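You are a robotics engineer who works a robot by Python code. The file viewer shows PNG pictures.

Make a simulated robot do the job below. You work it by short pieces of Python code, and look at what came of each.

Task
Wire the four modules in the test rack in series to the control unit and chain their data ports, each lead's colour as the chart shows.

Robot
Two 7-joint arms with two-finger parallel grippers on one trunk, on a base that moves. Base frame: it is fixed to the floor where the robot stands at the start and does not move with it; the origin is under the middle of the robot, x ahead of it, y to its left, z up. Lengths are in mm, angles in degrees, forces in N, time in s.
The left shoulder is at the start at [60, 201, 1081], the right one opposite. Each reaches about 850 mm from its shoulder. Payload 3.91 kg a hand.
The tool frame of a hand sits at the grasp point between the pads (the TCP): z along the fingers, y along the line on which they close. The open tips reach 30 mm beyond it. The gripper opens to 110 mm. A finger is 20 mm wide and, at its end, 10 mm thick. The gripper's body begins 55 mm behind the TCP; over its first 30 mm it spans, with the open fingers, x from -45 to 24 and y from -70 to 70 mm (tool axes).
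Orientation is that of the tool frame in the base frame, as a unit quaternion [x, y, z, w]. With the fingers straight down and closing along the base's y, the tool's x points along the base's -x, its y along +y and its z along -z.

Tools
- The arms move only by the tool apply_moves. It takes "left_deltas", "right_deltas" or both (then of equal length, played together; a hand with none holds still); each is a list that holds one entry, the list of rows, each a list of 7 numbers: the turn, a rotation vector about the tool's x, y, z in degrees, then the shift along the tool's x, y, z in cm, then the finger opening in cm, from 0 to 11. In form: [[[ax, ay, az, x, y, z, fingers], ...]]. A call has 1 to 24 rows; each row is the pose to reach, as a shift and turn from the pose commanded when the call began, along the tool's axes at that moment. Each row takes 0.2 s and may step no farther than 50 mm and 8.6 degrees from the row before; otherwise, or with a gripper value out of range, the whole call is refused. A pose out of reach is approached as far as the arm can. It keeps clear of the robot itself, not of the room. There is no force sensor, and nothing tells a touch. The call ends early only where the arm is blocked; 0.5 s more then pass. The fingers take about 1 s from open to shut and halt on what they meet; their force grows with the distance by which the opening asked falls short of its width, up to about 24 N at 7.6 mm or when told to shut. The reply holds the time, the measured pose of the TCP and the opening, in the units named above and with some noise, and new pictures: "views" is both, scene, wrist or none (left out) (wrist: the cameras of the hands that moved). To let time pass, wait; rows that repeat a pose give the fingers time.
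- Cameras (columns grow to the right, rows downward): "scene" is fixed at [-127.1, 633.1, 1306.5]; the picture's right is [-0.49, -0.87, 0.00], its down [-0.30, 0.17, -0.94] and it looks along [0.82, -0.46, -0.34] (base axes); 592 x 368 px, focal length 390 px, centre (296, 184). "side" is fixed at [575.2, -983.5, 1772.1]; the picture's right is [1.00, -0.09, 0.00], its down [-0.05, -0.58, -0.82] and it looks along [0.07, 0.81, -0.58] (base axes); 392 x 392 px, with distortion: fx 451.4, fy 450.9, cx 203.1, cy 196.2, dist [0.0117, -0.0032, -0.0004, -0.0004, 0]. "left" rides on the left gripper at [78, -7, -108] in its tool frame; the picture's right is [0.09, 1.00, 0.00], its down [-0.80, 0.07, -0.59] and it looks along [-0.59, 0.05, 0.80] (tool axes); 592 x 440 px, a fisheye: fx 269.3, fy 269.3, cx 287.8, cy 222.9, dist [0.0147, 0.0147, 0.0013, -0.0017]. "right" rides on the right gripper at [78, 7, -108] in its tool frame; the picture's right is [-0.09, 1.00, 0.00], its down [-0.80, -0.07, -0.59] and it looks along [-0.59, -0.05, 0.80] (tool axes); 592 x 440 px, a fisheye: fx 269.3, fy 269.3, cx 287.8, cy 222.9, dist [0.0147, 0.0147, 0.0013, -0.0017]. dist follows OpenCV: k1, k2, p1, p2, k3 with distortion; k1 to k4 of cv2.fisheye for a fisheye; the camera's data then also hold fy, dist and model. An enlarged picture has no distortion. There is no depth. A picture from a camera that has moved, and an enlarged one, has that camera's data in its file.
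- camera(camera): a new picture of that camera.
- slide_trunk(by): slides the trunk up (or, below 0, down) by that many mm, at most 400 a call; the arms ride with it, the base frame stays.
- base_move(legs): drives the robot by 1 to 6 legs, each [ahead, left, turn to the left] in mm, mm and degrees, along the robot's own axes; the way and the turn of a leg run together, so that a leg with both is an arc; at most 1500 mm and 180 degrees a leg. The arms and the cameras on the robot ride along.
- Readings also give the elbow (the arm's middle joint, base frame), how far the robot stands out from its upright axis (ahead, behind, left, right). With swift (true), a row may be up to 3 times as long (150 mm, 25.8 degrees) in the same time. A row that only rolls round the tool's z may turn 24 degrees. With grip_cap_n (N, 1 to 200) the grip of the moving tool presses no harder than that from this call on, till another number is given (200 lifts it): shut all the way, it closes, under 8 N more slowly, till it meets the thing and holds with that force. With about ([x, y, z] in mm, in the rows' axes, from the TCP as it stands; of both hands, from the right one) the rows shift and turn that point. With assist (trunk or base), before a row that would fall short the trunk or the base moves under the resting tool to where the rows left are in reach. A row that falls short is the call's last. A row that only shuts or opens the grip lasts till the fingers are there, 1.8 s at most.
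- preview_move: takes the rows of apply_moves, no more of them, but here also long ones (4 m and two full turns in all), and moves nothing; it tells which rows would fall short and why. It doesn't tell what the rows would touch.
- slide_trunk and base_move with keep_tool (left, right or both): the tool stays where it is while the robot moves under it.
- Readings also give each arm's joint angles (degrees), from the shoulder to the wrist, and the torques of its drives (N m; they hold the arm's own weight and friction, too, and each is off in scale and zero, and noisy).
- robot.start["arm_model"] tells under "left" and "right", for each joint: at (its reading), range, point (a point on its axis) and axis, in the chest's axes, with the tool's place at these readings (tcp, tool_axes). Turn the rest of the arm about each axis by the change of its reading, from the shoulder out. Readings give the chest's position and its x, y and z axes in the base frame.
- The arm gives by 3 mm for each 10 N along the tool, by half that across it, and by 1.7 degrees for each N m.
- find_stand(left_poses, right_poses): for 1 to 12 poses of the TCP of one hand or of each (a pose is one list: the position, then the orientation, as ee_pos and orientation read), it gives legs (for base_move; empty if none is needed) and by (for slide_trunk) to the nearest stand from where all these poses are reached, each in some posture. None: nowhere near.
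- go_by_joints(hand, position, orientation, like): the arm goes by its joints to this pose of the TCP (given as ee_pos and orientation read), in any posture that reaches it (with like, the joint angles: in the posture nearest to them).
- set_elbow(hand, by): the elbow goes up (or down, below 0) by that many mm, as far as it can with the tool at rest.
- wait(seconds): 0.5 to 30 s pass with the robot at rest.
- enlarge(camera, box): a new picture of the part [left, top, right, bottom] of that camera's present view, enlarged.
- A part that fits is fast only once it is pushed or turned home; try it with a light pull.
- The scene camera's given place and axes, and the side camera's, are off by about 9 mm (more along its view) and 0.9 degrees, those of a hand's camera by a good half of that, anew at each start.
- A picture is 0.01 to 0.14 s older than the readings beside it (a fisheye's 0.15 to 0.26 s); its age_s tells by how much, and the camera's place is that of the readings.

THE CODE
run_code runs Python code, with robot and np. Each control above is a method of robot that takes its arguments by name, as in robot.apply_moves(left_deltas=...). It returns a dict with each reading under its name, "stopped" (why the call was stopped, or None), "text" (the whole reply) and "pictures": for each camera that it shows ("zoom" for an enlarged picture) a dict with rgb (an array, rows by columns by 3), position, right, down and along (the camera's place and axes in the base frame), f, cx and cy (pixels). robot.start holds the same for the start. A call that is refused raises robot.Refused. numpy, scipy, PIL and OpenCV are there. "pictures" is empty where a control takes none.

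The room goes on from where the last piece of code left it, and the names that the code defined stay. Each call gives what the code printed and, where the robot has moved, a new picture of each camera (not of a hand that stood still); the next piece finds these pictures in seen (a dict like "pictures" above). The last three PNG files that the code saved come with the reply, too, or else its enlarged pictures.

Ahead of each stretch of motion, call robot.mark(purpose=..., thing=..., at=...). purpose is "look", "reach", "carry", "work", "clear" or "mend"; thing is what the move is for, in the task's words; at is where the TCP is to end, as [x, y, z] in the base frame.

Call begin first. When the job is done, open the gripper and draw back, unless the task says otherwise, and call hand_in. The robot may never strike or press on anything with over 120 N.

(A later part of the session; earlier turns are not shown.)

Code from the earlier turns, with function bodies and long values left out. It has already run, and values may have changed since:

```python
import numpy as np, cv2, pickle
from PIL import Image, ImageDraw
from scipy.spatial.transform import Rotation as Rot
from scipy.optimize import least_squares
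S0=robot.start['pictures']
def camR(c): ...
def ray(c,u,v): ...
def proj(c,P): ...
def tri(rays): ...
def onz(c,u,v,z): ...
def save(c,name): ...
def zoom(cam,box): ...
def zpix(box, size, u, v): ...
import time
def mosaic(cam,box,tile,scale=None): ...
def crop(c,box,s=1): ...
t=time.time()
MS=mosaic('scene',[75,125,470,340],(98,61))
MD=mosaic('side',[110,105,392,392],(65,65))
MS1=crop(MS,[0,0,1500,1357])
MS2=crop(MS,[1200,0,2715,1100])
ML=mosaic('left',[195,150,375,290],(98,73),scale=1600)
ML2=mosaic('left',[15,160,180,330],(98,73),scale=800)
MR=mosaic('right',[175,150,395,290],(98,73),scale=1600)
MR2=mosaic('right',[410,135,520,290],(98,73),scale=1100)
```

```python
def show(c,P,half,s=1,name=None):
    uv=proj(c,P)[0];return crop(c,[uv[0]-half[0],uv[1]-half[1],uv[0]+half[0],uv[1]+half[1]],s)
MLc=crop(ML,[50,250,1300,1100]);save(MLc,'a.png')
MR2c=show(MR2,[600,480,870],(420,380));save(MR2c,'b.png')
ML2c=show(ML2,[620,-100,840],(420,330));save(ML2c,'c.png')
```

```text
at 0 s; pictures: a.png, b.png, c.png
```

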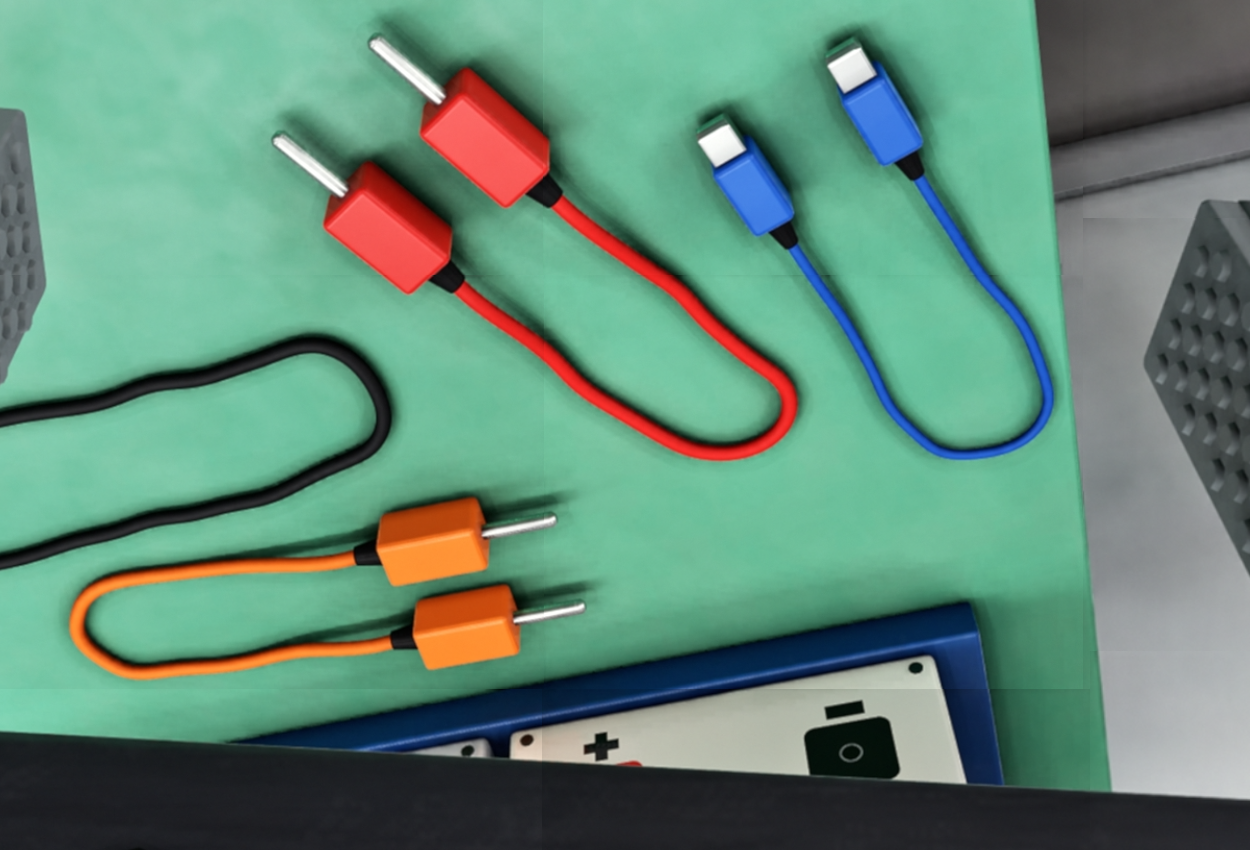

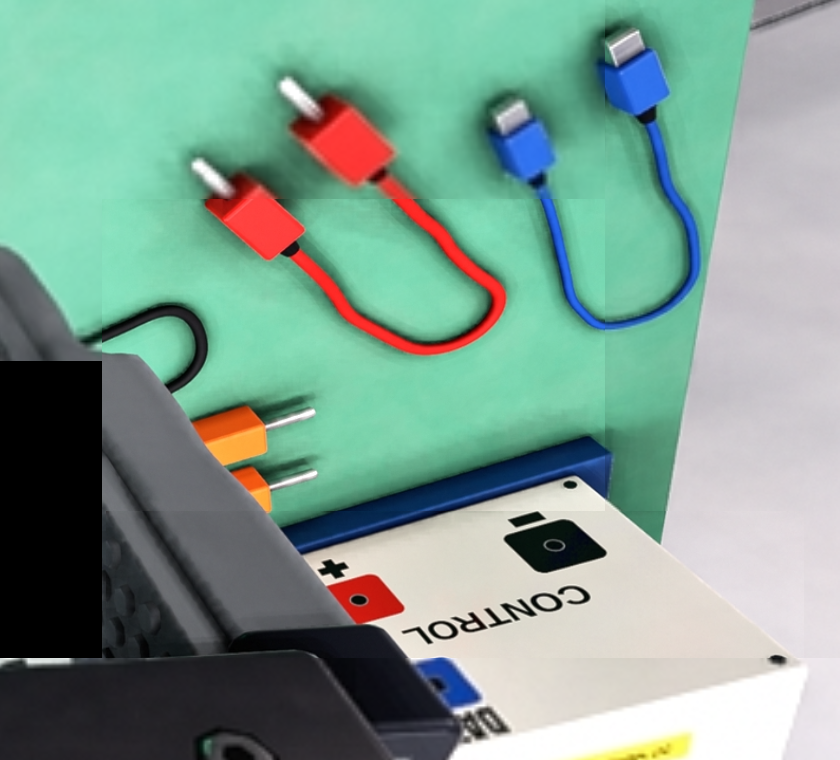

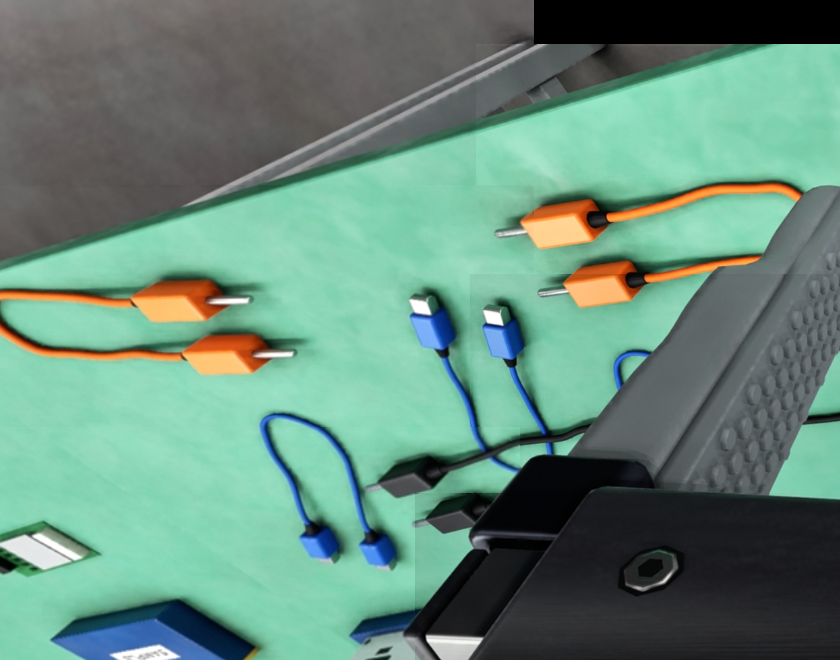

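```python
def blob(c,uv,r=9,dark=True):
    g=c['rgb'].astype(float).max(2);u,v=uv
    for it in range(3):
        x0,y0=int(round(u))-r,int(round(v))-r
        w=g[y0:y0+2*r+1,x0:x0+2*r+1]
        lo=np.percentile(w,3);hi=np.percentile(w,85)
        m=np.clip((hi-w)/(hi-lo+1e-6),0,1);m=np.clip((m-0.35)/0.3,0,1)
        n,lab=cv2.connectedComponents((m>0).astype(np.uint8))
        l=lab[r,r]
        if l==0:return uv
        m=m*(lab==l);yy,xx=np.mgrid[:2*r+1,:2*r+1]
        u=x0+(m*xx).sum()/m.sum();v=y0+(m*yy).sum()/m.sum()
    return (u,v) if np.hypot(u-uv[0],v-uv[1])<3 else uv
OBS=[] # (camname, camdict, feature, uv, sigma px)
def add(cn,c,d,sig=1.0,ref=False):
    for k,uv in d.items():
        if ref: uv=blob(c,uv,r=12)
        OBS.append((cn,{a:b for a,b in c.items() if a!='rgb'},k,np.array(uv,float),sig))
add('side',MD,{'0-':(511,268),'0+':(577,340),'0D':(577,246),'1+':(641,409),'1-':(719,494),'1I':(643,315),'1O':(722,397),'2+':(795,577),'2-':(889,679),'2I':(801,477),'2O':(897,576),'3+':(982,781),'3-':(1097,907),'3I':(994,675),'3O':(1113,798),'4+':(1213,1032),'4-':(1357,1190),'4I':(1234,922),'4O':(1385,1078)})
add('side',MD,{'0TL':(489,112),'0TR':(600,223),'0BL':(493,297),'0BR':(598,415),'1TL':(620,241),'1TR':(752,374),'1BL':(617,435),'1BR':(743,578),'2TL':(776,396),'2TR':(935,558),'2BL':(765,602),'2BR':(917,771),'3TL':(964,586),'3TR':(1164,786),'3BL':(944,801),'3BR':(1127,1008),'4TL':(1199,821),'4TR':(1454,1075),'4BL':(1159,1046),'4BR':(1392,1306)},ref=True)
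add('scene',MS1,{'0-':(414,726),'0+':(655,632),'0D':(638,477),'1+':(842,559),'1-':(1023,488),'1I':(830,412),'1O':(1016,351),'2+':(1166,432),'2-':(1307,378),'2I':(1162,301),'2O':(1306,254),'3+':(1420,333),'3I':(1421,215)})
add('scene',MS1,{'0TL':(286,503),'0TR':(701,376),'0BL':(344,852),'0BR':(734,689),'1TL':(758,358),'1TR':(1067,264),'1BL':(786,666),'1BR':(1079,543),'2TL':(1110,251),'2TR':(1348,178),'2BL':(1120,525),'2BR':(1349,429),'3TL':(1381,168),'3BL':(1381,415)},ref=True)
add('scene',MS2,{'3-':(333,289),'3O':(335,177),'4+':(425,253),'4-':(517,217),'4I':(429,146),'4O':(522,114)})
add('scene',MS2,{'3TR':(370,110),'3BR':(369,340),'4TL':(398,101),'4TR':(553,54),'4BL':(392,326),'4BR':(543,263)},ref=True)
add('side',MD,{'tR1':(105,526),'tR2':(166,551),'tO1a':(426,444),'tO1b':(497,427),'tO2a':(247,929),'tO2b':(344,906),'tO3a':(408,1225),'tO3b':(516,1208),'tKa':(858,1213),'tKb':(948,1172)},2)
add('scene',MS1,{'tR1':(1224,1074),'tR2':(1259,986),'tO1a':(811,850),'tO1b':(736,805)},2)
add('scene',MS2,{'tO2a':(706,696),'tO2b':(611,657),'tO3a':(918,541),'tO3b':(836,509),'tKa':(662,410),'tKb':(580,395)},2)
add('right',MR,{'tO2a':(726,422),'tO2b':(768,527),'tO3a':(255,614),'tO3b':(299,707),'tKa':(346,953),'tO1a':(1859,577),'tO1b':(1862,666),'tR1':(1815,97),'tR2':(1686,214)},2)
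add('left',MLc,{'tR1':(373,39),'tR2':(276,137),'tO1a':(555,519),'tO1b':(584,607)},2)
add('left',MLc,{'0-':(850,751),'0BL':(915,667),'0BR':(526,740),'1BL':(467,750)})
add('right',MR2c,{'0-':(553,545),'0+':(358,599),'0BL':(570,484),'0TL':(777,659)},1.5)
add('left',ML2c,{'tO2a':(497,233),'tO2b':(540,293),'tO3a':(251,300),'tO3b':(295,353),'tKa':(365,489),'tKb':(414,525)},2)
CN=['scene','side','left','right']
def corr(c,d):
    R=camR(c);e=dict(c)
    e['position']=np.array(c['position'],float)+R@d[:3]
    R2=R@Rot.from_rotvec(np.radians(d[3:6])).as_matrix()
    e['right'],e['down'],e['along']=R2.T;return e
# rack: x,y,z (power row, centre of module 2), yaw, pitch, half socket spacing, data dz, half screw spacing, screw top dz, screw bottom dz
def rackpt(g,k):
    i=int(k[0]);t=k[1:]
    n=np.array([np.cos(np.radians(g[3])),np.sin(np.radians(g[3])),0]);l=np.array([-n[1],n[0],0])
    if t in('TL','TR','BL','BR'): s=g[7]*(1 if t[1]=='L' else -1);h=g[8] if t[0]=='T' else g[9]
    else:
        s={'+':1,'-':-1,'I':1,'O':-1,'D':1}[t]*g[5]*(-1 if i==0 else 1);h=g[6] if t in 'IOD' else 0
    return g[:3]+l*(s+(2-i)*g[4])+np.array([0,0,h])
TN=sorted({o[2] for o in OBS if o[2][0]=='t'})
def unpack(x): return {n:x[6*i:6*i+6] for i,n in enumerate(CN)},x[24:34],{n:np.array([x[35+2*i],x[36+2*i],x[34]]) for i,n in enumerate(TN)}
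PRI={'scene':[5,5,9,.55,.55,.55],'side':[5,5,9,.55,.55,.55],'left':[3,3,5,.33,.33,.33],'right':[3,3,5,.33,.33,.33]}
def res(x):
    D,g,T=unpack(x);r=[]
    for cn,c,k,uv,s in OBS:
        P=T[k] if k[0]=='t' else rackpt(g,k)
        r+=list((proj(corr(c,D[cn]),P)[0]-uv)/s)
    for n in CN:r+=list(D[n]/np.array(PRI[n]))
    return np.array(r)
x0=np.r_[np.zeros(24),800,180,900,17,170,50,65,75,95,-35,847,np.concatenate([onz(o[1],*o[3],847)[:2] for n in TN for o in OBS if o[2]==n and o[0]=='side'])]
s=least_squares(res,x0,loss='soft_l1');D,G,T=unpack(s.x)
print(D,G,T,sep='\n');r=res(s.x);print(np.sqrt((r**2).mean()))
for i,o in enumerate(OBS):
    if np.hypot(*r[2*i:2*i+2])>1.5:print(o[0],o[2],r[2*i:2*i+2])
cov=np.linalg.inv(s.jac.T@s.jac);print(np.sqrt(np.diag(cov))[:35])
```

```text
{'scene': array([ -0.64,  -5.33, -14.09,   0.69,  -0.45,   0.2 ]), 'side': array([ 1.66, -0.17, -3.83,  0.43, -0.04,  0.05]), 'left': array([-4.18,  0.61,  3.5 ,  0.15,  0.08,  0.36]), 'right': array([ 3.06, -3.5 , -0.11,  0.25,  0.29,  0.09])}
[826.88 157.38 913.3   19.71 190.23  50.04  65.17  82.06  96.96 -37.26]
{'tKa': array([ 775.61, -196.15,  859.71]), 'tKb': array([ 819.51, -175.8 ,  859.71]), 'tO1a': array([618.01, 441.68, 859.71]), 'tO1b': array([663.7 , 456.91, 859.71]), 'tO2a': array([510.61,   9.76, 859.71]), 'tO2b': array([557.67,  21.13, 859.71]), 'tO3a': array([ 580.31, -184.31,  859.71]), 'tO3b': array([ 627.96, -179.1 ,  859.71]), 'tR1': array([423.88, 369.02, 859.71]), 'tR2': array([460.65, 337.71, 859.71])}
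0.5583712909675806
side 0TL [ 2.62 -1.31]
side 2TL [-1.08  1.47]
side 2BR [-1.49 -0.2 ]
side 3BL [-2.   -0.47]
scene 3BR [-3.91 -2.09]
[3.65 3.43 5.58 0.07 0.17 0.09 4.49 3.55 8.14 0.07 0.15 0.14 3.95 2.6  3.46 0.19 0.15 0.15 3.25 3.23 3.4  0.21 0.17 0.15 4.19 3.96 3.97 0.18 1.21 0.33 0.47
 0.53 0.66 0.31 4.15]
at 0 s; pictures: none, as the robot has not moved
```

```python
def rackframe():
    n=np.array([np.cos(np.radians(G[3])),np.sin(np.radians(G[3])),0]);l=np.array([-n[1],n[0],0]);return n,l
def toR(P):
    n,l=rackframe();d=np.array(P)-G[:3];return np.array([d@n,d@l,np.array(P)[...,2]]).T
def fromR(a,s,z):
    n,l=rackframe();P=G[:3]+a*n+s*l;P[2]=z;return P
def ortho(c,z,ar=(-480,40),sr=(-560,560),k=1.5,grid=True):
    n,l=rackframe()
    ss=sr[1]-np.arange(int((sr[1]-sr[0])*k))/k;aa=ar[1]-np.arange(int((ar[1]-ar[0])*k))/k
    S,A=np.meshgrid(ss,aa);P=G[:3]+A[...,None]*n+S[...,None]*l;P[...,2]=z
    uv=proj(c,P.reshape(-1,3)).reshape(*S.shape,2).astype(np.float32)
    im=cv2.remap(c['rgb'],uv[...,0],uv[...,1],cv2.INTER_LINEAR)
    if grid:
        for s_ in range(int(np.ceil(sr[0]/100))*100,int(sr[1]),100):
            x=int((sr[1]-s_)*k);cv2.line(im,(x,0),(x,12),(255,255,0),1);cv2.putText(im,str(s_),(x-15,26),0,.5,(255,255,0),1)
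            for a_ in range(int(np.ceil(ar[0]/100))*100,int(ar[1]),100): cv2.drawMarker(im,(x,int((ar[1]-a_)*k)),(255,255,255),0,8)
        for a_ in range(int(np.ceil(ar[0]/100))*100,int(ar[1]),100):
            cv2.putText(im,str(a_),(2,int((ar[1]-a_)*k)),0,.5,(255,255,0),1)
    return im
Image.fromarray(ortho(corr(MD,D['side']),855)).save('a.png')
for k,v in T.items():print(k,toR(v))
print(toR([0,0,0]))
print(tri([ray(corr(MD,D['side']),1420,1397),ray(corr(MS2,D['scene']),568,295)]))
print(tri([ray(corr(MLc,D['left']),972,604),ray(corr(MS1,D['scene']),286,953)]))
```

```text
tKa [-167.49 -315.54  859.71]
tKb [-119.29 -311.17  859.71]
tO1a [-100.77  338.09  859.71]
tO1b [-52.62 337.01 859.71]
tO2a [-347.52  -32.32  859.71]
tO2b [-299.39  -37.49  859.71]
tO3a [-347.35 -238.53  859.71]
tO3b [-300.74 -249.69  859.71]
tR1 [-308.02  335.14  859.71]
tR2 [-283.96  293.27  859.71]
[-831.52  130.68    0.  ]
(array([ 989.24, -304.89,  849.68]), [1.156708513485331, 1.1567085134853727])
(array([656.07, 617.54, 851.93]), [0.6567605288772929, 0.6567605288771916])
at 0 s; pictures: a.png
```

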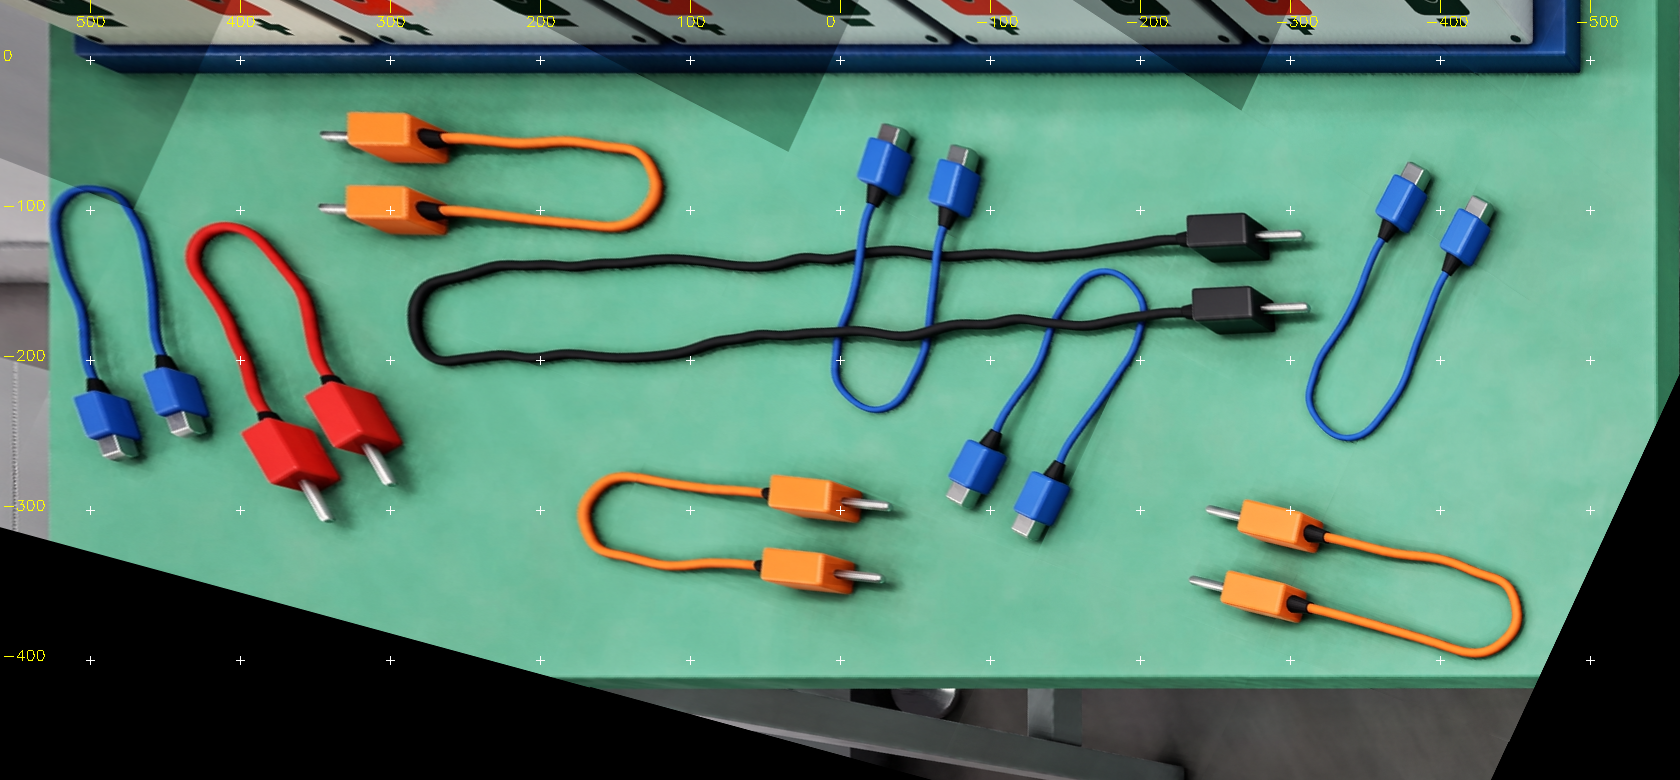

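```python
from scipy.spatial import ConvexHull
def colmask(rgb,col):
    f=rgb.astype(np.float32);r,g,b=f[...,0],f[...,1],f[...,2];m=f.max(2)+12
    if col=='O': s=((r-b)/m-0.22)*4; s=np.minimum(s,((r-g)/m-0.03)*8)
    if col=='R': s=((r-np.maximum(g,b))/m-0.25)*4
    if col=='B': s=((b-np.maximum(g,r))/m-0.16)*6
    if col=='K': s=np.minimum((0.10-(g-r)/m)*8,(125-m)/40)
    return s
_sph=np.array([[np.cos(a)*np.cos(b),np.sin(a)*np.cos(b),np.sin(b)] for a in np.radians([0,45,90]) for b in np.radians([0,45])]+[[0,0,1]])
def boxpts(dim,r=1.5):
    h=np.array(dim)/2-r
    return np.concatenate([(h+r*_sph)*np.array([a,b,c]) for a in(1,-1) for b in(1,-1) for c in(1,-1)])
def hull(c,P):
    uv=proj(c,P);h=ConvexHull(uv);return uv[h.vertices],h.equations
def edgepts(c,col,P,band_mm=3):
    uv,eq=hull(c,P);k=c['f']/np.linalg.norm(P.mean(0)-c['position']);b=band_mm*k
    x0,y0=np.maximum((uv.min(0)-b-3).astype(int),0);x1,y1=(uv.max(0)+b+3).astype(int)
    w=c['rgb'][y0:y1,x0:x1]
    if w.shape[0]<5 or w.shape[1]<5:return np.zeros((0,2))
    s=colmask(w,col);s=cv2.resize(s,None,fx=2,fy=2,interpolation=cv2.INTER_LINEAR)
    cs,_=cv2.findContours((s>0).astype(np.uint8),cv2.RETR_EXTERNAL,cv2.CHAIN_APPROX_NONE)
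    if not cs:return np.zeros((0,2))
    p=np.concatenate([q[:,0] for q in cs]).astype(float)
    p=p[(p>0).all(1)&(p[:,0]<s.shape[1]-1)&(p[:,1]<s.shape[0]-1)]
    p=(p+.5)/2-.5+[x0,y0]
    d=(p@eq[:,:2].T+eq[:,2]).max(1);p=p[np.abs(d)<b]
    return p[::max(1,len(p)//150)]
def sd(c,P,p):
    uv,eq=hull(c,P);return (p@eq[:,:2].T+eq[:,2]).max(1)*np.linalg.norm(P.mean(0)-c['position'])/c['f']
def plugR(yaw,pit=0,roll=0): return Rot.from_euler('ZYX',[yaw,pit,roll],degrees=True).as_matrix()
def fitplug(cams,col,c0,yaw0,dim,freedim=False,freez=True,full=False,bands=(5,3,1.5),pr0=(0,0)):
    x=np.r_[c0,yaw0,pr0,dim].astype(float)
    idx=[0,1,3]+([2] if freez else [])+([4,5] if full else [])+([6,7,8] if freedim else [])
    pts=lambda x: boxpts(x[6:9])@plugR(*x[3:6]).T+x[:3]
    for b in bands:
        E=[edgepts(c,col,pts(x),b) for c in cams]
        def f(y):
            z=x.copy();z[idx]=y;P=pts(z)
            return np.concatenate([sd(c,P,e) for c,e in zip(cams,E) if len(e)]+[(y-x[idx])*0.01])
        s=least_squares(f,x[idx],loss='cauchy',f_scale=b/5);x[idx]=s.x
    return x,float(np.median(np.abs(s.fun))),[len(e) for e in E]
def cc(c,n):return corr(c,D[n])
INIT={'R1':(-267,362,-148),'R2':(-245,320,-148),'O1a':(-101,292,90),'O1b':(-53,292,90),'O2a':(-342,14,-97),'O2b':(-294,9,-97),'O3a':(-337,-283,103),'O3b':(-290,-294,103),'Ka':(-165,-270,-93),'Kb':(-117,-265,-93),
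'B1a':(-237,490,-165),'B1b':(-222,444,-165),'B2a':(-72,-30,-12),'B2b':(-86,-76,-12),'B3a':(-270,-92,155),'B3b':(-293,-135,155),'B4a':(-95,-375,-22),'B4b':(-116,-417,-22)}
PL={}
for k,(a,s_,y) in INIT.items():
    cams=[cc(MD,'side'),cc(MS,'scene')]
    if k[:2] in('R1','R2','O1','B1'):cams.append(cc(ML,'left'))
    if k[:2] in('O2','B2','B3'):cams.append(cc(MR,'right'))
    b=k[0]=='B'
    x,e,n_=fitplug(cams,k[0],fromR(a,s_,856 if b else 860),y+G[3],(28,19,15) if b else (38,24,24),freedim=True,bands=(8,5,3,1.5))
    PL[k]=x;print(k,toR(x[:3]),round(x[3]-G[3],1),x[6:],round(e,2),n_, 'tip',(toR(T['t'+k])-toR(x[:3])) if not b else '')
```

```text
R1 [-265.2   359.59  859.25] -150.0 [39.48 21.99 21.13] 0.19 [181, 158, 161] tip [-42.83 -24.45   0.45]
R2 [-241.34  318.    859.31] -149.9 [39.44 21.95 21.03] 0.15 [183, 192, 157] tip [-42.62 -24.73   0.39]
O1a [-102.32  289.18  859.38] 88.8 [40.   21.67 21.63] 0.16 [172, 177, 163] tip [ 1.56 48.91  0.32]
O1b [-54.45 288.15 859.43] 88.7 [39.94 21.81 21.67] 0.13 [171, 173, 157] tip [ 1.83 48.86  0.27]
O2a [-341.75   16.64  859.02] -95.9 [39.2  21.87 21.68] 0.18 [223, 190, 177] tip [ -5.78 -48.96   0.69]
O2b [-293.95   11.76  859.08] -96.0 [39.14 21.7  21.69] 0.15 [220, 185, 168] tip [ -5.44 -49.25   0.63]
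O3a [-335.81 -290.77  859.57] 75.7 [47.82 20.85 28.99] 0.25 [169, 126] tip [-11.54  52.24   0.14]
O3b [-289.43 -299.11  855.02] 96.5 [64.14 22.72  2.57] 0.45 [69, 64] tip [-11.31  49.43   4.68]
Ka [-165.6  -260.35  862.02] -87.4 [52.02 14.17 13.2 ] 0.15 [172, 241] tip [ -1.89 -55.18  -2.31]
Kb [-119.44 -259.7   860.33] -87.6 [42.5  17.44 17.48] 0.14 [239, 242] tip [  0.14 -51.48  -0.62]
B1a [-238.71  486.3   856.28] -161.2 [29.48 16.08 14.8 ] 0.13 [240, 181, 151] tip 
B1b [-223.2   440.79  856.32] -161.4 [29.49 16.17 14.74] 0.13 [239, 173, 213] tip 
B2a [-71.36 -31.45 856.53] -16.5 [29.69 15.06 15.56] 0.24 [178, 162, 188] tip 
B2b [-85.57 -77.64 856.21] -15.2 [29.68 14.74 15.81] 0.2 [182, 163, 183] tip 
B3a [-271.44  -92.88  856.12] 152.3 [30.   14.92 15.41] 0.19 [196, 292, 204] tip 
B3b [-292.34 -135.74  856.1 ] 153.7 [30.01 14.99 15.38] 0.19 [202, 295, 197] tip 
B4a [ -96.16 -374.82  856.22] -27.7 [29.61 15.14 15.41] 0.1 [224, 276] tip 
B4b [-118.49 -417.34  856.28] -27.6 [29.42 15.14 15.5 ] 0.1 [155, 280] tip
at 0 s; pictures: none, as the robot has not moved
```

```python
DIM={'P':(40,22,22),'B':(30,15.4,15.2)}
INIT.update({'O3a':(-336,-287,103),'O3b':(-289,-298,103)})
for k in INIT:
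    cams=[cc(MD,'side'),cc(MS,'scene')]
    if k[:2] in('R1','R2','O1','B1'):cams.append(cc(ML,'left'))
    if k[:2] in('O2','B2','B3'):cams.append(cc(MR,'right'))
    b=k[0]=='B'
    c0=PL[k][:3].copy();y0=PL[k][3]
    if k[:2]=='O3':c0=fromR(*INIT[k][:2],0);y0=103+G[3]
    if k[0]=='K':y0=-92+G[3];c0=T['t'+k]-50*plugR(y0)[:,0]
    c0[2]=856.2 if b else 859.4
    x,e,n_=fitplug(cams,k[0],c0,y0,DIM['B' if b else 'P'],freez=False,bands=(4,2.5,1.5))
    PL[k]=x;print(k,toR(x[:3]),round(x[3]-G[3],1),round(e,2),n_, 'tip',((T['t'+k]-x[:3])@plugR(x[3])) if not b else '')
def wire(im,c,center,R,dim,col=(255,255,0)):
    h=np.array(dim)/2;V=np.array([[a,b,d] for a in(1,-1) for b in(1,-1) for d in(1,-1)])
    uv=proj(c,(V*h)@R.T+center)
    for i in range(8):
        for j in range(i):
            if (V[i]!=V[j]).sum()==1:cv2.line(im,tuple((uv[i]*16).astype(int)),tuple((uv[j]*16).astype(int)),col,1,cv2.LINE_AA,4)
def drawplug(im,c,k,p,R):
    if k[0]=='B':
        wire(im,c,p,R,DIM['B']);wire(im,c,p+R[:,0]*(15+TL/2),R,(TL,TW,TH),(255,0,255))
    else:
        wire(im,c,p,R,DIM['P']);wire(im,c,p+R[:,0]*35,R,(30,.1,.1),(255,0,255))
TL,TW,TH=14,13,9
def tiles(ims,cols=3):
    h=max(i.shape[0] for i in ims);w=max(i.shape[1] for i in ims);rows=(len(ims)+cols-1)//cols
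    o=np.zeros((h*rows,w*cols,3),np.uint8)
    for n_,i in enumerate(ims):o[n_//cols*h:n_//cols*h+i.shape[0],n_%cols*w:n_%cols*w+i.shape[1]]=i
    return o
def showmm(c,P,mm,px=400,asp=1):
    k=c['f']/((np.array(P)-c['position'])@np.array(c['along']));h=mm*k/2
    return show(c,P,(h,h*asp),px/(2*h))
ims=[]
for k,c in [('B1a',cc(MS,'scene')),('B1a',cc(ML,'left')),('B4b',cc(MD,'side')),('B3b',cc(MR,'right')),('Ka',cc(MD,'side')),('R1',cc(MS,'scene'))]:
    w=showmm(c,PL[k][:3]+plugR(PL[k][3])[:,0]*8,70 if k[0]=='B' else 100);im=w['rgb'].copy();drawplug(im,w,k,PL[k][:3],plugR(PL[k][3]));ims.append(im)
Image.fromarray(tiles(ims)).save('a.png')
rs=[robot.camera(camera='left') for i in range(6)]
print(rs[0].keys());print(np.array([r['pictures']['left']['position'] for r in rs]))
print(rs[0]['text'])
```

```text
R1 [-265.06  359.72  859.4 ] -149.7 0.28 [181, 158, 160] tip [49.49 -0.45  0.31]
R2 [-241.18  318.21  859.4 ] -149.1 0.34 [182, 193, 156] tip [49.52 -0.53  0.31]
O1a [-102.34  289.14  859.4 ] 88.2 0.22 [172, 178, 163] tip [48.98 -0.01  0.31]
O1b [-54.49 288.13 859.4 ] 88.4 0.17 [171, 174, 157] tip [48.91 -0.49  0.31]
O2a [-341.92   16.16  859.4 ] -96.2 0.28 [224, 190, 177] tip [48.8  -0.32  0.31]
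O2b [-294.14   11.25  859.4 ] -96.6 0.29 [221, 184, 168] tip [49.02  0.39  0.31]
O3a [-334.43 -287.62  859.4 ] 97.6 0.61 [90, 94] tip [50.37  6.36  0.31]
O3b [-286.86 -296.96  859.4 ] 104.0 0.63 [50, 43] tip [49.23  2.07  0.31]
Ka [-168.73 -262.72  859.4 ] -97.6 0.6 [186, 129] tip [52.19  8.2   0.31]
Kb [-121.28 -260.08  859.4 ] -98.4 0.61 [188, 130] tip [50.26  9.42  0.31]
B1a [-238.61  486.28  856.2 ] -160.9 0.21 [238, 180, 150] tip 
B1b [-223.17  440.77  856.2 ] -161.1 0.25 [237, 171, 212] tip 
B2a [-71.22 -31.66 856.2 ] -16.4 0.37 [178, 161, 187] tip 
B2b [-85.56 -77.72 856.2 ] -15.8 0.26 [182, 164, 184] tip 
B3a [-271.47  -92.9   856.2 ] 152.0 0.22 [196, 292, 205] tip 
B3b [-292.37 -135.73  856.2 ] 153.4 0.21 [202, 293, 197] tip 
B4a [ -96.18 -374.83  856.2 ] -28.3 0.11 [224, 275] tip 
B4b [-118.47 -417.38  856.2 ] -28.5 0.14 [155, 279] tip 
dict_keys(['stopped', 'text', 'taken', 'pictures'])
[[ 209.2  415.5 1337.4]
 [ 209.2  415.5 1337.4]
 [ 209.2  415.5 1337.4]
 [ 209.2  415.5 1337.4]
 [ 209.2  415.5 1337.4]
 [ 209.2  415.5 1337.4]]
taken
at 0 s; pictures: a.png
```

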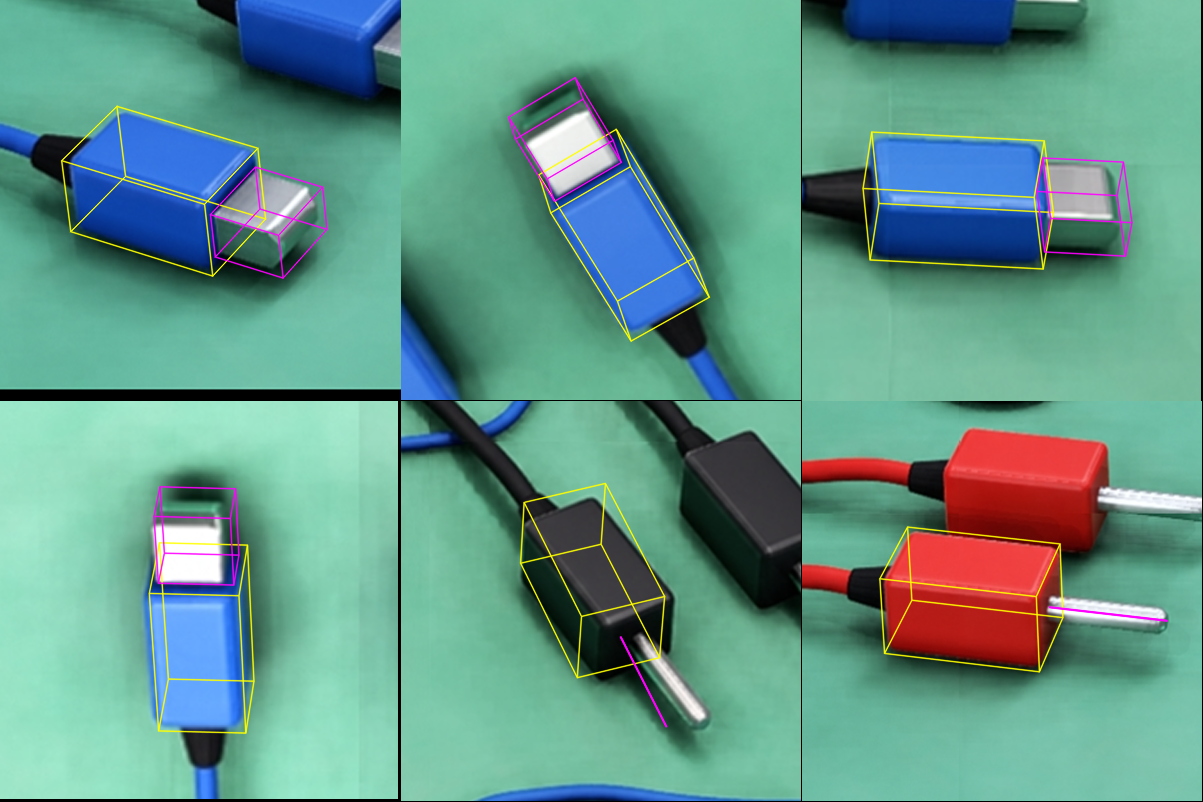

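```python
ST=robot.start
def pose(r,h): return np.array(r[h+'_ee_pos'],float),Rot.from_quat(r[h+'_orientation']).as_matrix()
def drawfing(im,c,p,R,w):
    for sg in(1,-1): wire(im,c,p+R@np.array([0,sg*(w/2+5),10]),R,(20,10,40),(255,255,0))
def box_for(cam,c0,P,mm):
    uv=proj(c0,P)[0];W,H={'scene':(592,368),'side':(392,392),'left':(592,440),'right':(592,440)}[cam]
    k=c0['f']/np.linalg.norm(np.array(P)-c0['position']);w=max(mm*k,W/6)
    h=w*H/W
    x0=np.clip(uv[0]-w/2,0,W-w);y0=np.clip(uv[1]-h/2,0,H-h)
    return [int(x0),int(y0),int(x0)+int(w),int(y0)+int(h)]
ims=[];ZF={}
for h in('left','right'):
    p,R=pose(ST,h)
    for cam in('scene','side'):
        z=zoom(cam,box_for(cam,cc(S0[cam],cam),p+R@[0,0,-20],270 if cam=='scene' else 200));ZF[h,cam]=z
        im=z['rgb'].copy();drawfing(im,cc(z,cam),p,R,110);ims.append(im)
Image.fromarray(tiles(ims,2)).save('a.png')
ims=[]
for h in('left','right'):
    p,R=pose(ST,h)
    for sg in(-1,1):
        z=zoom(h,box_for(h,cc(S0[h],h),p+R@[0,sg*58,20],55));ZF[h,sg]=z
        im=z['rgb'].copy();drawfing(im,cc(z,h),p,R,110);ims.append(im);print(im.shape)
Image.fromarray(tiles(ims,2)).save('b.png')
```

```text
(592, 592, 3)
(592, 592, 3)
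(592, 592, 3)
(592, 592, 3)
at 0 s; pictures: a.png, b.png
```

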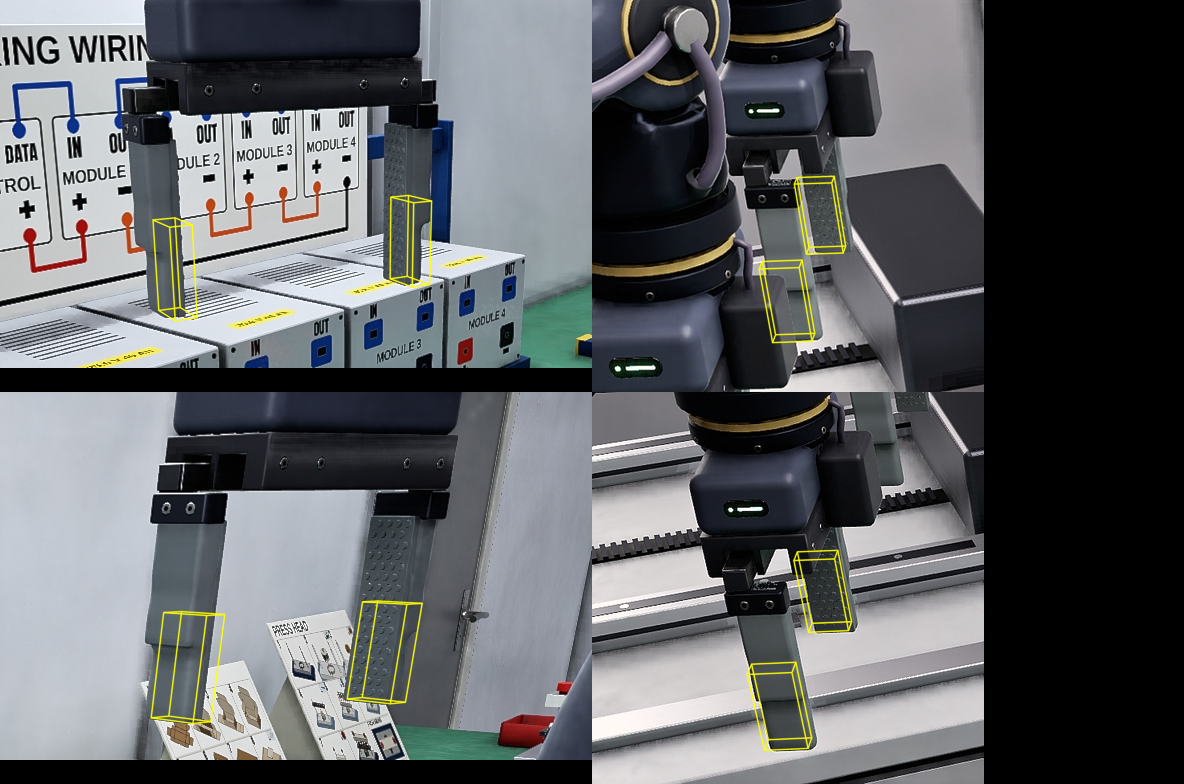

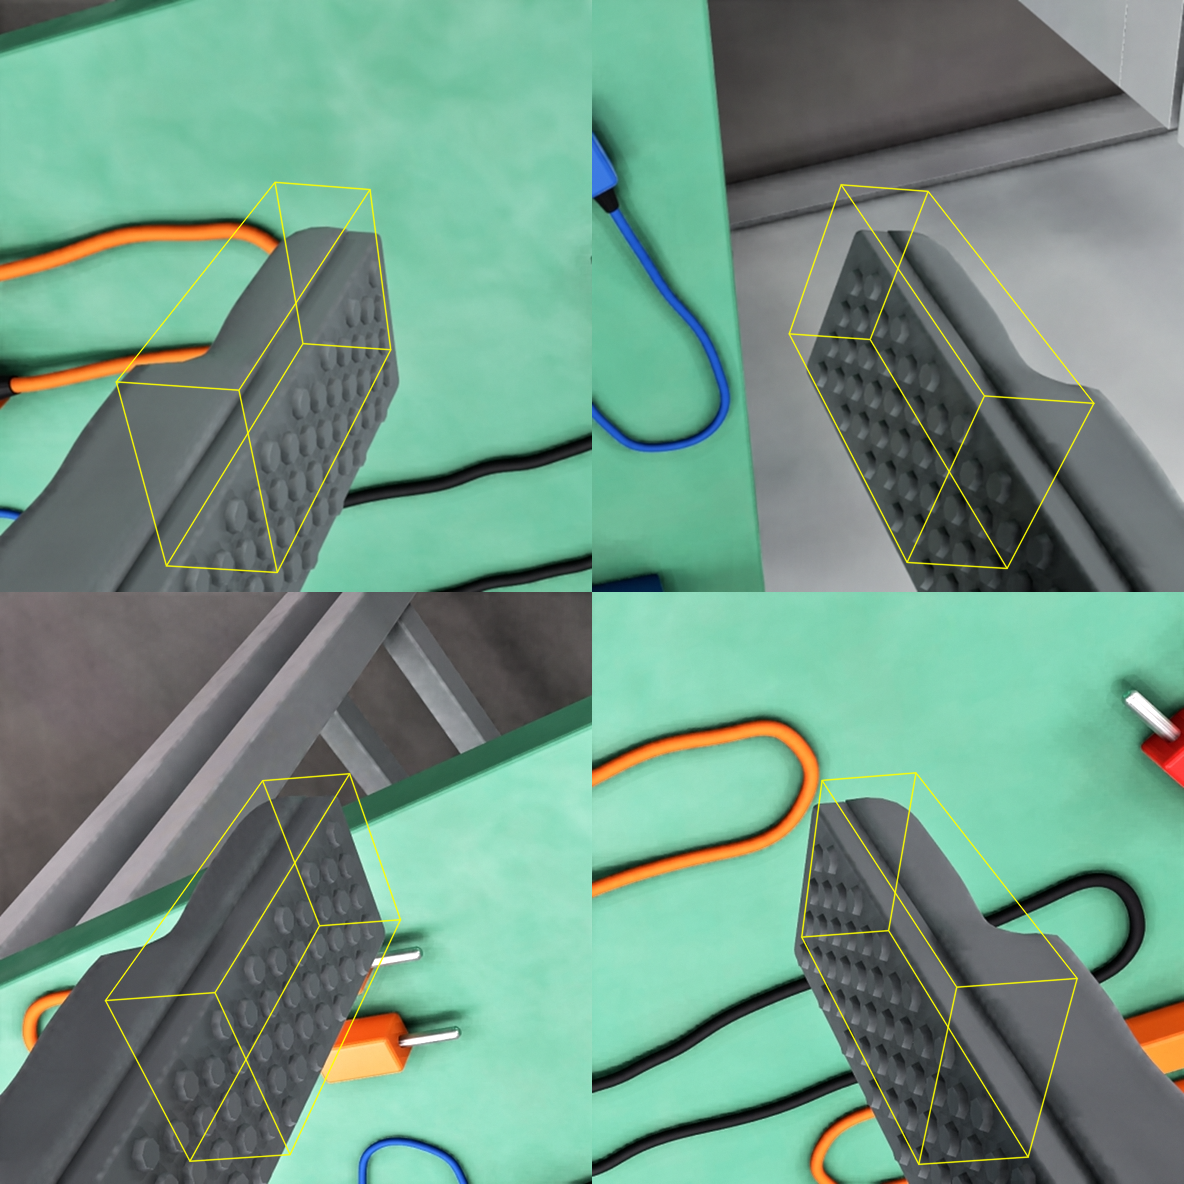

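```python
SCR={'left':[(143,292),(217,302),(402,308),(459,304)],'right':[(124,307),(182,310),(363,302),(433,293)]}
GOBS=[];ims=[]
def meta(c):return {a:b for a,b in c.items() if a!='rgb'}
for h in SCR:
    for i,(u,v) in enumerate(SCR[h]):
        z=zoom(h,[u-30,v-30,u+30,v+30]);o,d=ray(S0[h],u,v);uv=proj(z,o+100*d)[0]
        g=z['rgb'].max(2).astype(float);g=cv2.GaussianBlur(g,(0,0),1)
        # bright washer ring -> hole inside it
        w=crop(z,[uv[0]-75,uv[1]-75,uv[0]+75,uv[1]+75],2);ims.append(w);
CW=ims
for h in SCR:
    p,R=pose(ST,h)
    for y in (-45,45):
        z=zoom('scene',box_for('scene',cc(S0['scene'],'scene'),p+R@[17,y,-64],50));w=showmm(cc(z,'scene'),p+R@[17,y,-64],60,300);w.update({k:z[k] for k in('position','right','down','along')});CW.append(w)
Image.fromarray(tiles([w['rgb'] for w in CW],4)).save('a.png');print([w['rgb'].shape for w in CW])
```

```text
[(300, 300, 3), (300, 300, 3), (300, 300, 3), (300, 300, 3), (300, 300, 3), (300, 300, 3), (300, 300, 3), (300, 300, 3), (300, 299, 3), (299, 300, 3), (298, 300, 3), (298, 300, 3)]
at 0 s; pictures: a.png
```

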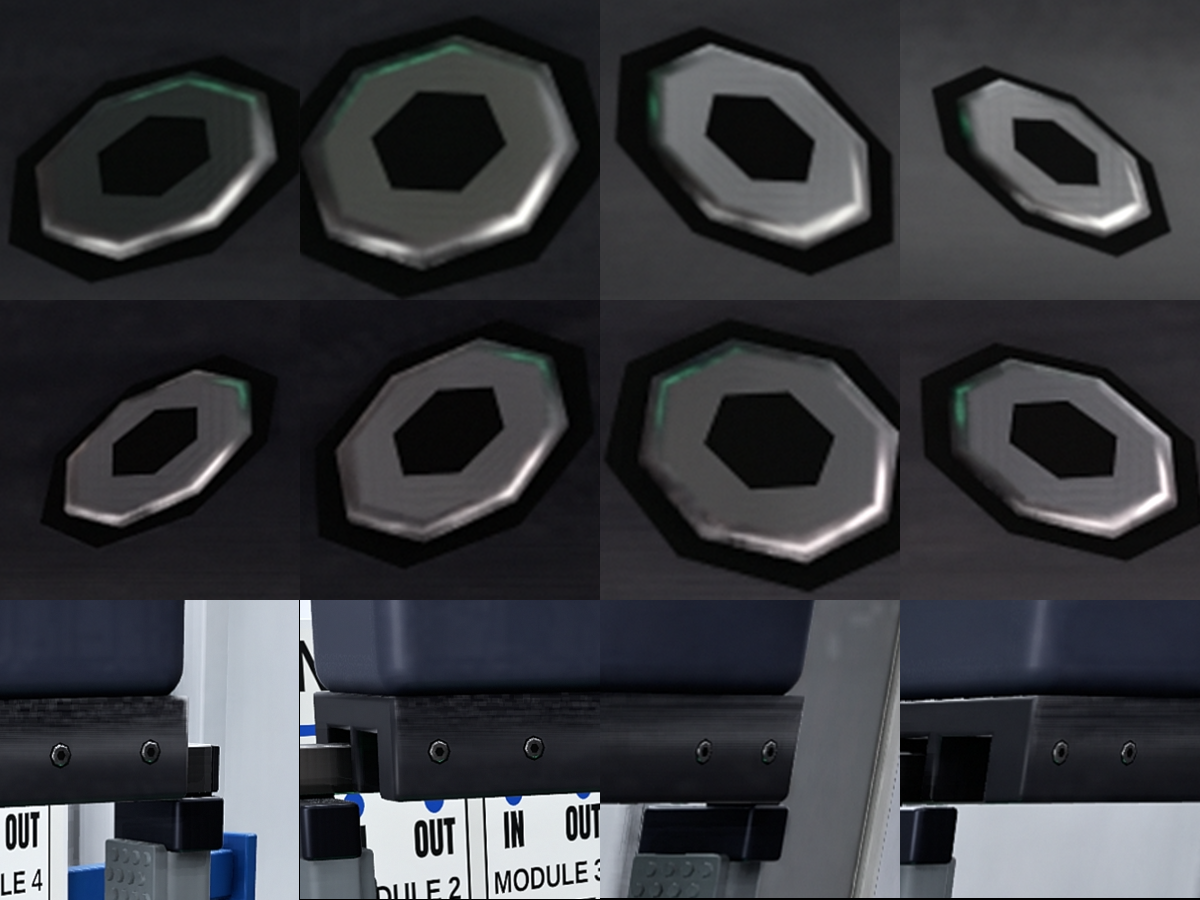

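```python
def _orth(M):u,s,vt=np.linalg.svd(M);return u@vt
MNT={'left':(np.array([78,-7,-108.]),_orth(np.array([[0.0882,0.9961,0],[-0.8009,0.0705,-0.5946],[-0.5922,0.0529,0.804]]).T)),
     'right':(np.array([78,7,-108.]),_orth(np.array([[-0.0882,0.9961,0],[-0.8009,-0.0705,-0.5946],[-0.5922,-0.0529,0.804]]).T))}
def toolfromcam(c,h):
    R=camR(c)@MNT[h][1].T;return np.array(c['position'])-R@MNT[h][0],R
for h in MNT:print(toolfromcam(S0[h],h)[0],pose(ST,h)[0])
TP={h:toolfromcam(S0[h],h) for h in MNT}
GOBS=[]
hexs=[(154,156),(138,141),(160,137),(155,152),(154,141),(148,132),(169,140),(163,138)]
for i,uv in enumerate(hexs):
    h='left' if i<4 else 'right';GOBS.append((h,meta(CW[i]),TP[h],('s',i%4),np.array(uv,float),3))
for i,h,l_ in[(8,'left',[(1,(60,155)),(0,(150,150))]),(9,'left',[(3,(138,151)),(2,(234,147))]),(10,'right',[(1,(104,151)),(0,(169,151))]),(11,'right',[(3,(160,152)),(2,(228,153))])]:
    for j,uv in l_:GOBS.append(('scene',meta(CW[i]),TP[h],('s',j),np.array(uv,float),2))
for h,sg,a,b in[('left',-1,(380,235),(399,382)),('left',1,(267,231),(215,366)),('right',-1,(338,206),(385,341)),('right',1,(222,212),(203,358))]:
    GOBS.append((h,meta(ZF[h,sg]),TP[h],('f',1,sg,110),np.array(a,float),2.5));GOBS.append((h,meta(ZF[h,sg]),TP[h],('f',-1,sg,110),np.array(b,float),2.5))
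for h,cam,sg,a,b in[('left','side',-1,(170,199),(196,198)),('right','side',-1,(152,213),(178,213)),('right','scene',1,(190,117),(166,116)),('left','scene',1,(135,130),(127,129))]:
    GOBS.append((cam,meta(ZF[h,cam]),TP[h],('m',1,sg,110),np.array(a,float),1.5));GOBS.append((cam,meta(ZF[h,cam]),TP[h],('m',-1,sg,110),np.array(b,float),1.5))
def gpt(q,k):
    if k[0]=='s':return np.array([q[0],[-q[2],-q[1],q[1],q[2]][k[1]],q[3]])
    if k[0]=='f':return np.array([k[1]*q[4],k[2]*(k[3]/2+q[5]),q[6]])
    if k[0]=='m':return np.array([k[1]*q[7],k[2]*(k[3]/2+q[8]),q[9]])
Q0=np.array([17,25,47,-64,10,0,30,6,15,-48.]);QS=np.array([10,10,10,10,.5,.5,.3,5,5,10])
def res2(x):
    D,g,T=unpack(x);q=x[-10:];r=[]
    for cn,c,k,uv,s in OBS:
        P=T[k] if k[0]=='t' else rackpt(g,k)
        r+=list((proj(corr(c,D[cn]),P)[0]-uv)/s)
    for cn,c,(p,R),k,uv,s in GOBS: r+=list((proj(corr(c,D[cn]),p+R@gpt(q,k))[0]-uv)/s)
    for n in CN:r+=list(D[n]/np.array(PRI[n]))
    r+=list((q-Q0)/QS)+[(g[4]-190)/.1,(g[5]-50)/.1,(g[6]-65)/.1]
    return np.array(r)
s2=least_squares(res2,np.r_[s.x,Q0],loss='soft_l1');D,G,T=unpack(s2.x);Q=s2.x[-10:]
print(D,G,Q,T['tR1'],sep='\n');r=res2(s2.x);print(np.sqrt((r**2).mean()))
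for i,o in enumerate(OBS+GOBS):
    if np.hypot(*r[2*i:2*i+2])>1.5:print(o[0],o[-3],r[2*i:2*i+2])
cov=np.linalg.inv(s2.jac.T@s2.jac);print(np.sqrt(np.diag(cov))[:35])
```

```text
[ 287.25  422.58 1229.44] [ 287.7  421.5 1228.1]
[ 307.25   38.21 1263.57] [ 306.2   40.1 1263.1]
{'scene': array([  5.31,  -5.91, -17.17,   0.71,  -0.72,   0.16]), 'side': array([ 2.64, -1.94, -3.11,  0.44, -0.22, -0.1 ]), 'left': array([-4.78, -3.67,  0.47, -0.04,  0.17,  0.21]), 'right': array([ 2.15, -4.07, -1.74,  0.3 ,  0.45, -0.07])}
[823.26 158.67 915.59  19.94 189.98  49.99  65.02  81.95  96.82 -37.23]
[ 23.67  25.25  46.02 -64.63   9.48   1.09  30.     5.58  16.01 -48.83]
[419.96 368.51 861.8 ]
0.5965715954832949
side 0TL [ 2.73 -1.23]
side 2TL [-0.99  1.51]
side 2BR [-1.5  -0.17]
side 3BL [-2.   -0.44]
scene 3BR [-3.75 -2.19]
side ('m', -1, -1, 110) [-3.19 -0.41]
[0.62 0.83 0.81 0.05 0.05 0.05 1.36 1.25 1.21 0.05 0.06 0.06 0.12 0.31 1.02 0.08 0.05 0.04 0.1  0.31 1.02 0.08 0.05 0.04 0.72 0.62 1.16 0.05 0.09 0.07 0.09
 0.11 0.18 0.18 1.1 ]
at 0 s; pictures: none, as the robot has not moved
```

```python
_cm=colmask
def colmask(rgb,col):
    if col=='K':
        return (KTH-rgb.astype(np.float32).max(2))/30
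    return _cm(rgb,col)
KTH=78
ZT=T['tR1'][2]-11.2;print('table',ZT)
for k in INIT:
    cams=[cc(MD,'side'),cc(MS,'scene')]
    if k[:2] in('R1','R2','O1','B1'):cams.append(cc(ML,'left'))
    if k[:2] in('O2','B2','B3'):cams.append(cc(MR,'right'))
    b=k[0]=='B';y0=PL[k][3]
    if k[:2]=='O3':y0=104+G[3]
    if k[0]=='K':y0=-88+G[3]
    c0=PL[k][:3]+[-3.6,0,0] if b else T['t'+k]-49.3*plugR(y0)[:,0]
    c0[2]=ZT+(7.6 if b else 11)
    x,e,n_=fitplug(cams,k[0],c0,y0,DIM['B' if b else 'P'],freez=False,bands=(5,3,2,1.5) if b else (3,2,1.5))
    PL[k]=x;print(k,toR(x[:3]),round(x[3]-G[3],1),round(e,2),n_, 'tip',((T['t'+k]-x[:3])@plugR(x[3])) if not b else '')
for (u,v) in [(212,36),(225,52),(270,57),(320,48),(333,25)]: print('base',[onz(cc(S0['right'],'right'),u,v,z)[:2] for z in(150,300)])
print('legs',toR(onz(cc(MR,'right'),265,105,0)),toR(onz(cc(S0['right'],'right'),380,68,0)),toR(onz(cc(S0['left'],'left'),303,72,0)))
print('edge',toR(onz(cc(S0['left'],'left'),350,85,ZT)),toR(onz(cc(MR,'right'),600,285,ZT)))
print('cabinet',toR(onz(cc(S0['left'],'left'),368,130,0)),toR(onz(cc(S0['left'],'left'),352,20,0)))
za=zoom('side',[0,0,392,392]);zb=zoom('right',[150,0,450,200])
```

```text
table 850.5993987639497
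R1 [-265.    359.47  861.6 ] -149.8 0.38 [180, 158, 160] tip [49.19 -0.11  0.2 ]
R2 [-241.11  318.08  861.6 ] -149.1 0.32 [182, 195, 156] tip [49.26 -0.28  0.2 ]
O1a [-102.18  288.83  861.6 ] 88.1 0.23 [172, 178, 163] tip [48.87 -0.09  0.2 ]
O1b [-54.37 287.8  861.6 ] 88.3 0.17 [171, 173, 156] tip [48.82 -0.55  0.2 ]
O2a [-341.47   16.45  861.6 ] -95.9 0.23 [151, 189, 177] tip [48.64 -0.61  0.2 ]
O2b [-293.71   11.56  861.6 ] -96.4 0.29 [222, 183, 169] tip [48.95  0.18  0.2 ]
O3a [-333.68 -286.09  861.6 ] 101.9 0.61 [86, 106] tip [50.08  2.98  0.2 ]
O3b [-288.65 -296.03  861.6 ] 105.5 0.59 [49, 35] tip [48.57 -1.33  0.2 ]
Ka [-169.92 -262.9   861.6 ] -84.9 0.47 [191, 246] tip [51.79 -1.99  0.2 ]
Kb [-121.44 -260.52  861.6 ] -84.9 0.58 [185, 196] tip [50.28 -2.17  0.2 ]
B1a [-238.33  485.76  858.2 ] -160.9 0.32 [236, 180, 225] tip 
B1b [-222.93  440.3   858.2 ] -161.0 0.34 [236, 171, 211] tip 
B2a [-71.05 -31.49 858.2 ] -17.1 0.38 [178, 164, 188] tip 
B2b [-85.49 -77.5  858.2 ] -15.3 0.23 [182, 162, 181] tip 
B3a [-271.16  -92.72  858.2 ] 152.3 0.17 [196, 292, 203] tip 
B3b [-292.03 -135.57  858.2 ] 153.4 0.18 [202, 299, 196] tip 
B4a [ -95.91 -374.28  858.2 ] -28.6 0.16 [224, 273] tip 
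B4b [-118.16 -416.82  858.2 ] -28.8 0.19 [155, 277] tip 
base [array([ 113.31, -257.97]), array([ 127.06, -220.41])]
base [array([ 194.13, -211.68]), array([ 197.95, -179.8 ])]
base [array([242.66, -23.03]), array([240.51, -14.33])]
base [array([218.25, 190.39]), array([219.11, 172.86])]
base [array([118.32, 250.7 ]), array([131.46, 225.76])]
legs [-363.14 -480.57    0.  ] [-357.12  497.35    0.  ] [-369.19  494.94    0.  ]
edge [-408.08  539.6   850.6 ] [-408.7   -51.36  850.6 ]
cabinet [ -7.08 755.83   0.  ] [-568.53  776.22    0.  ]
at 0 s; pictures: 119_zoom.png, 120_zoom.png
```

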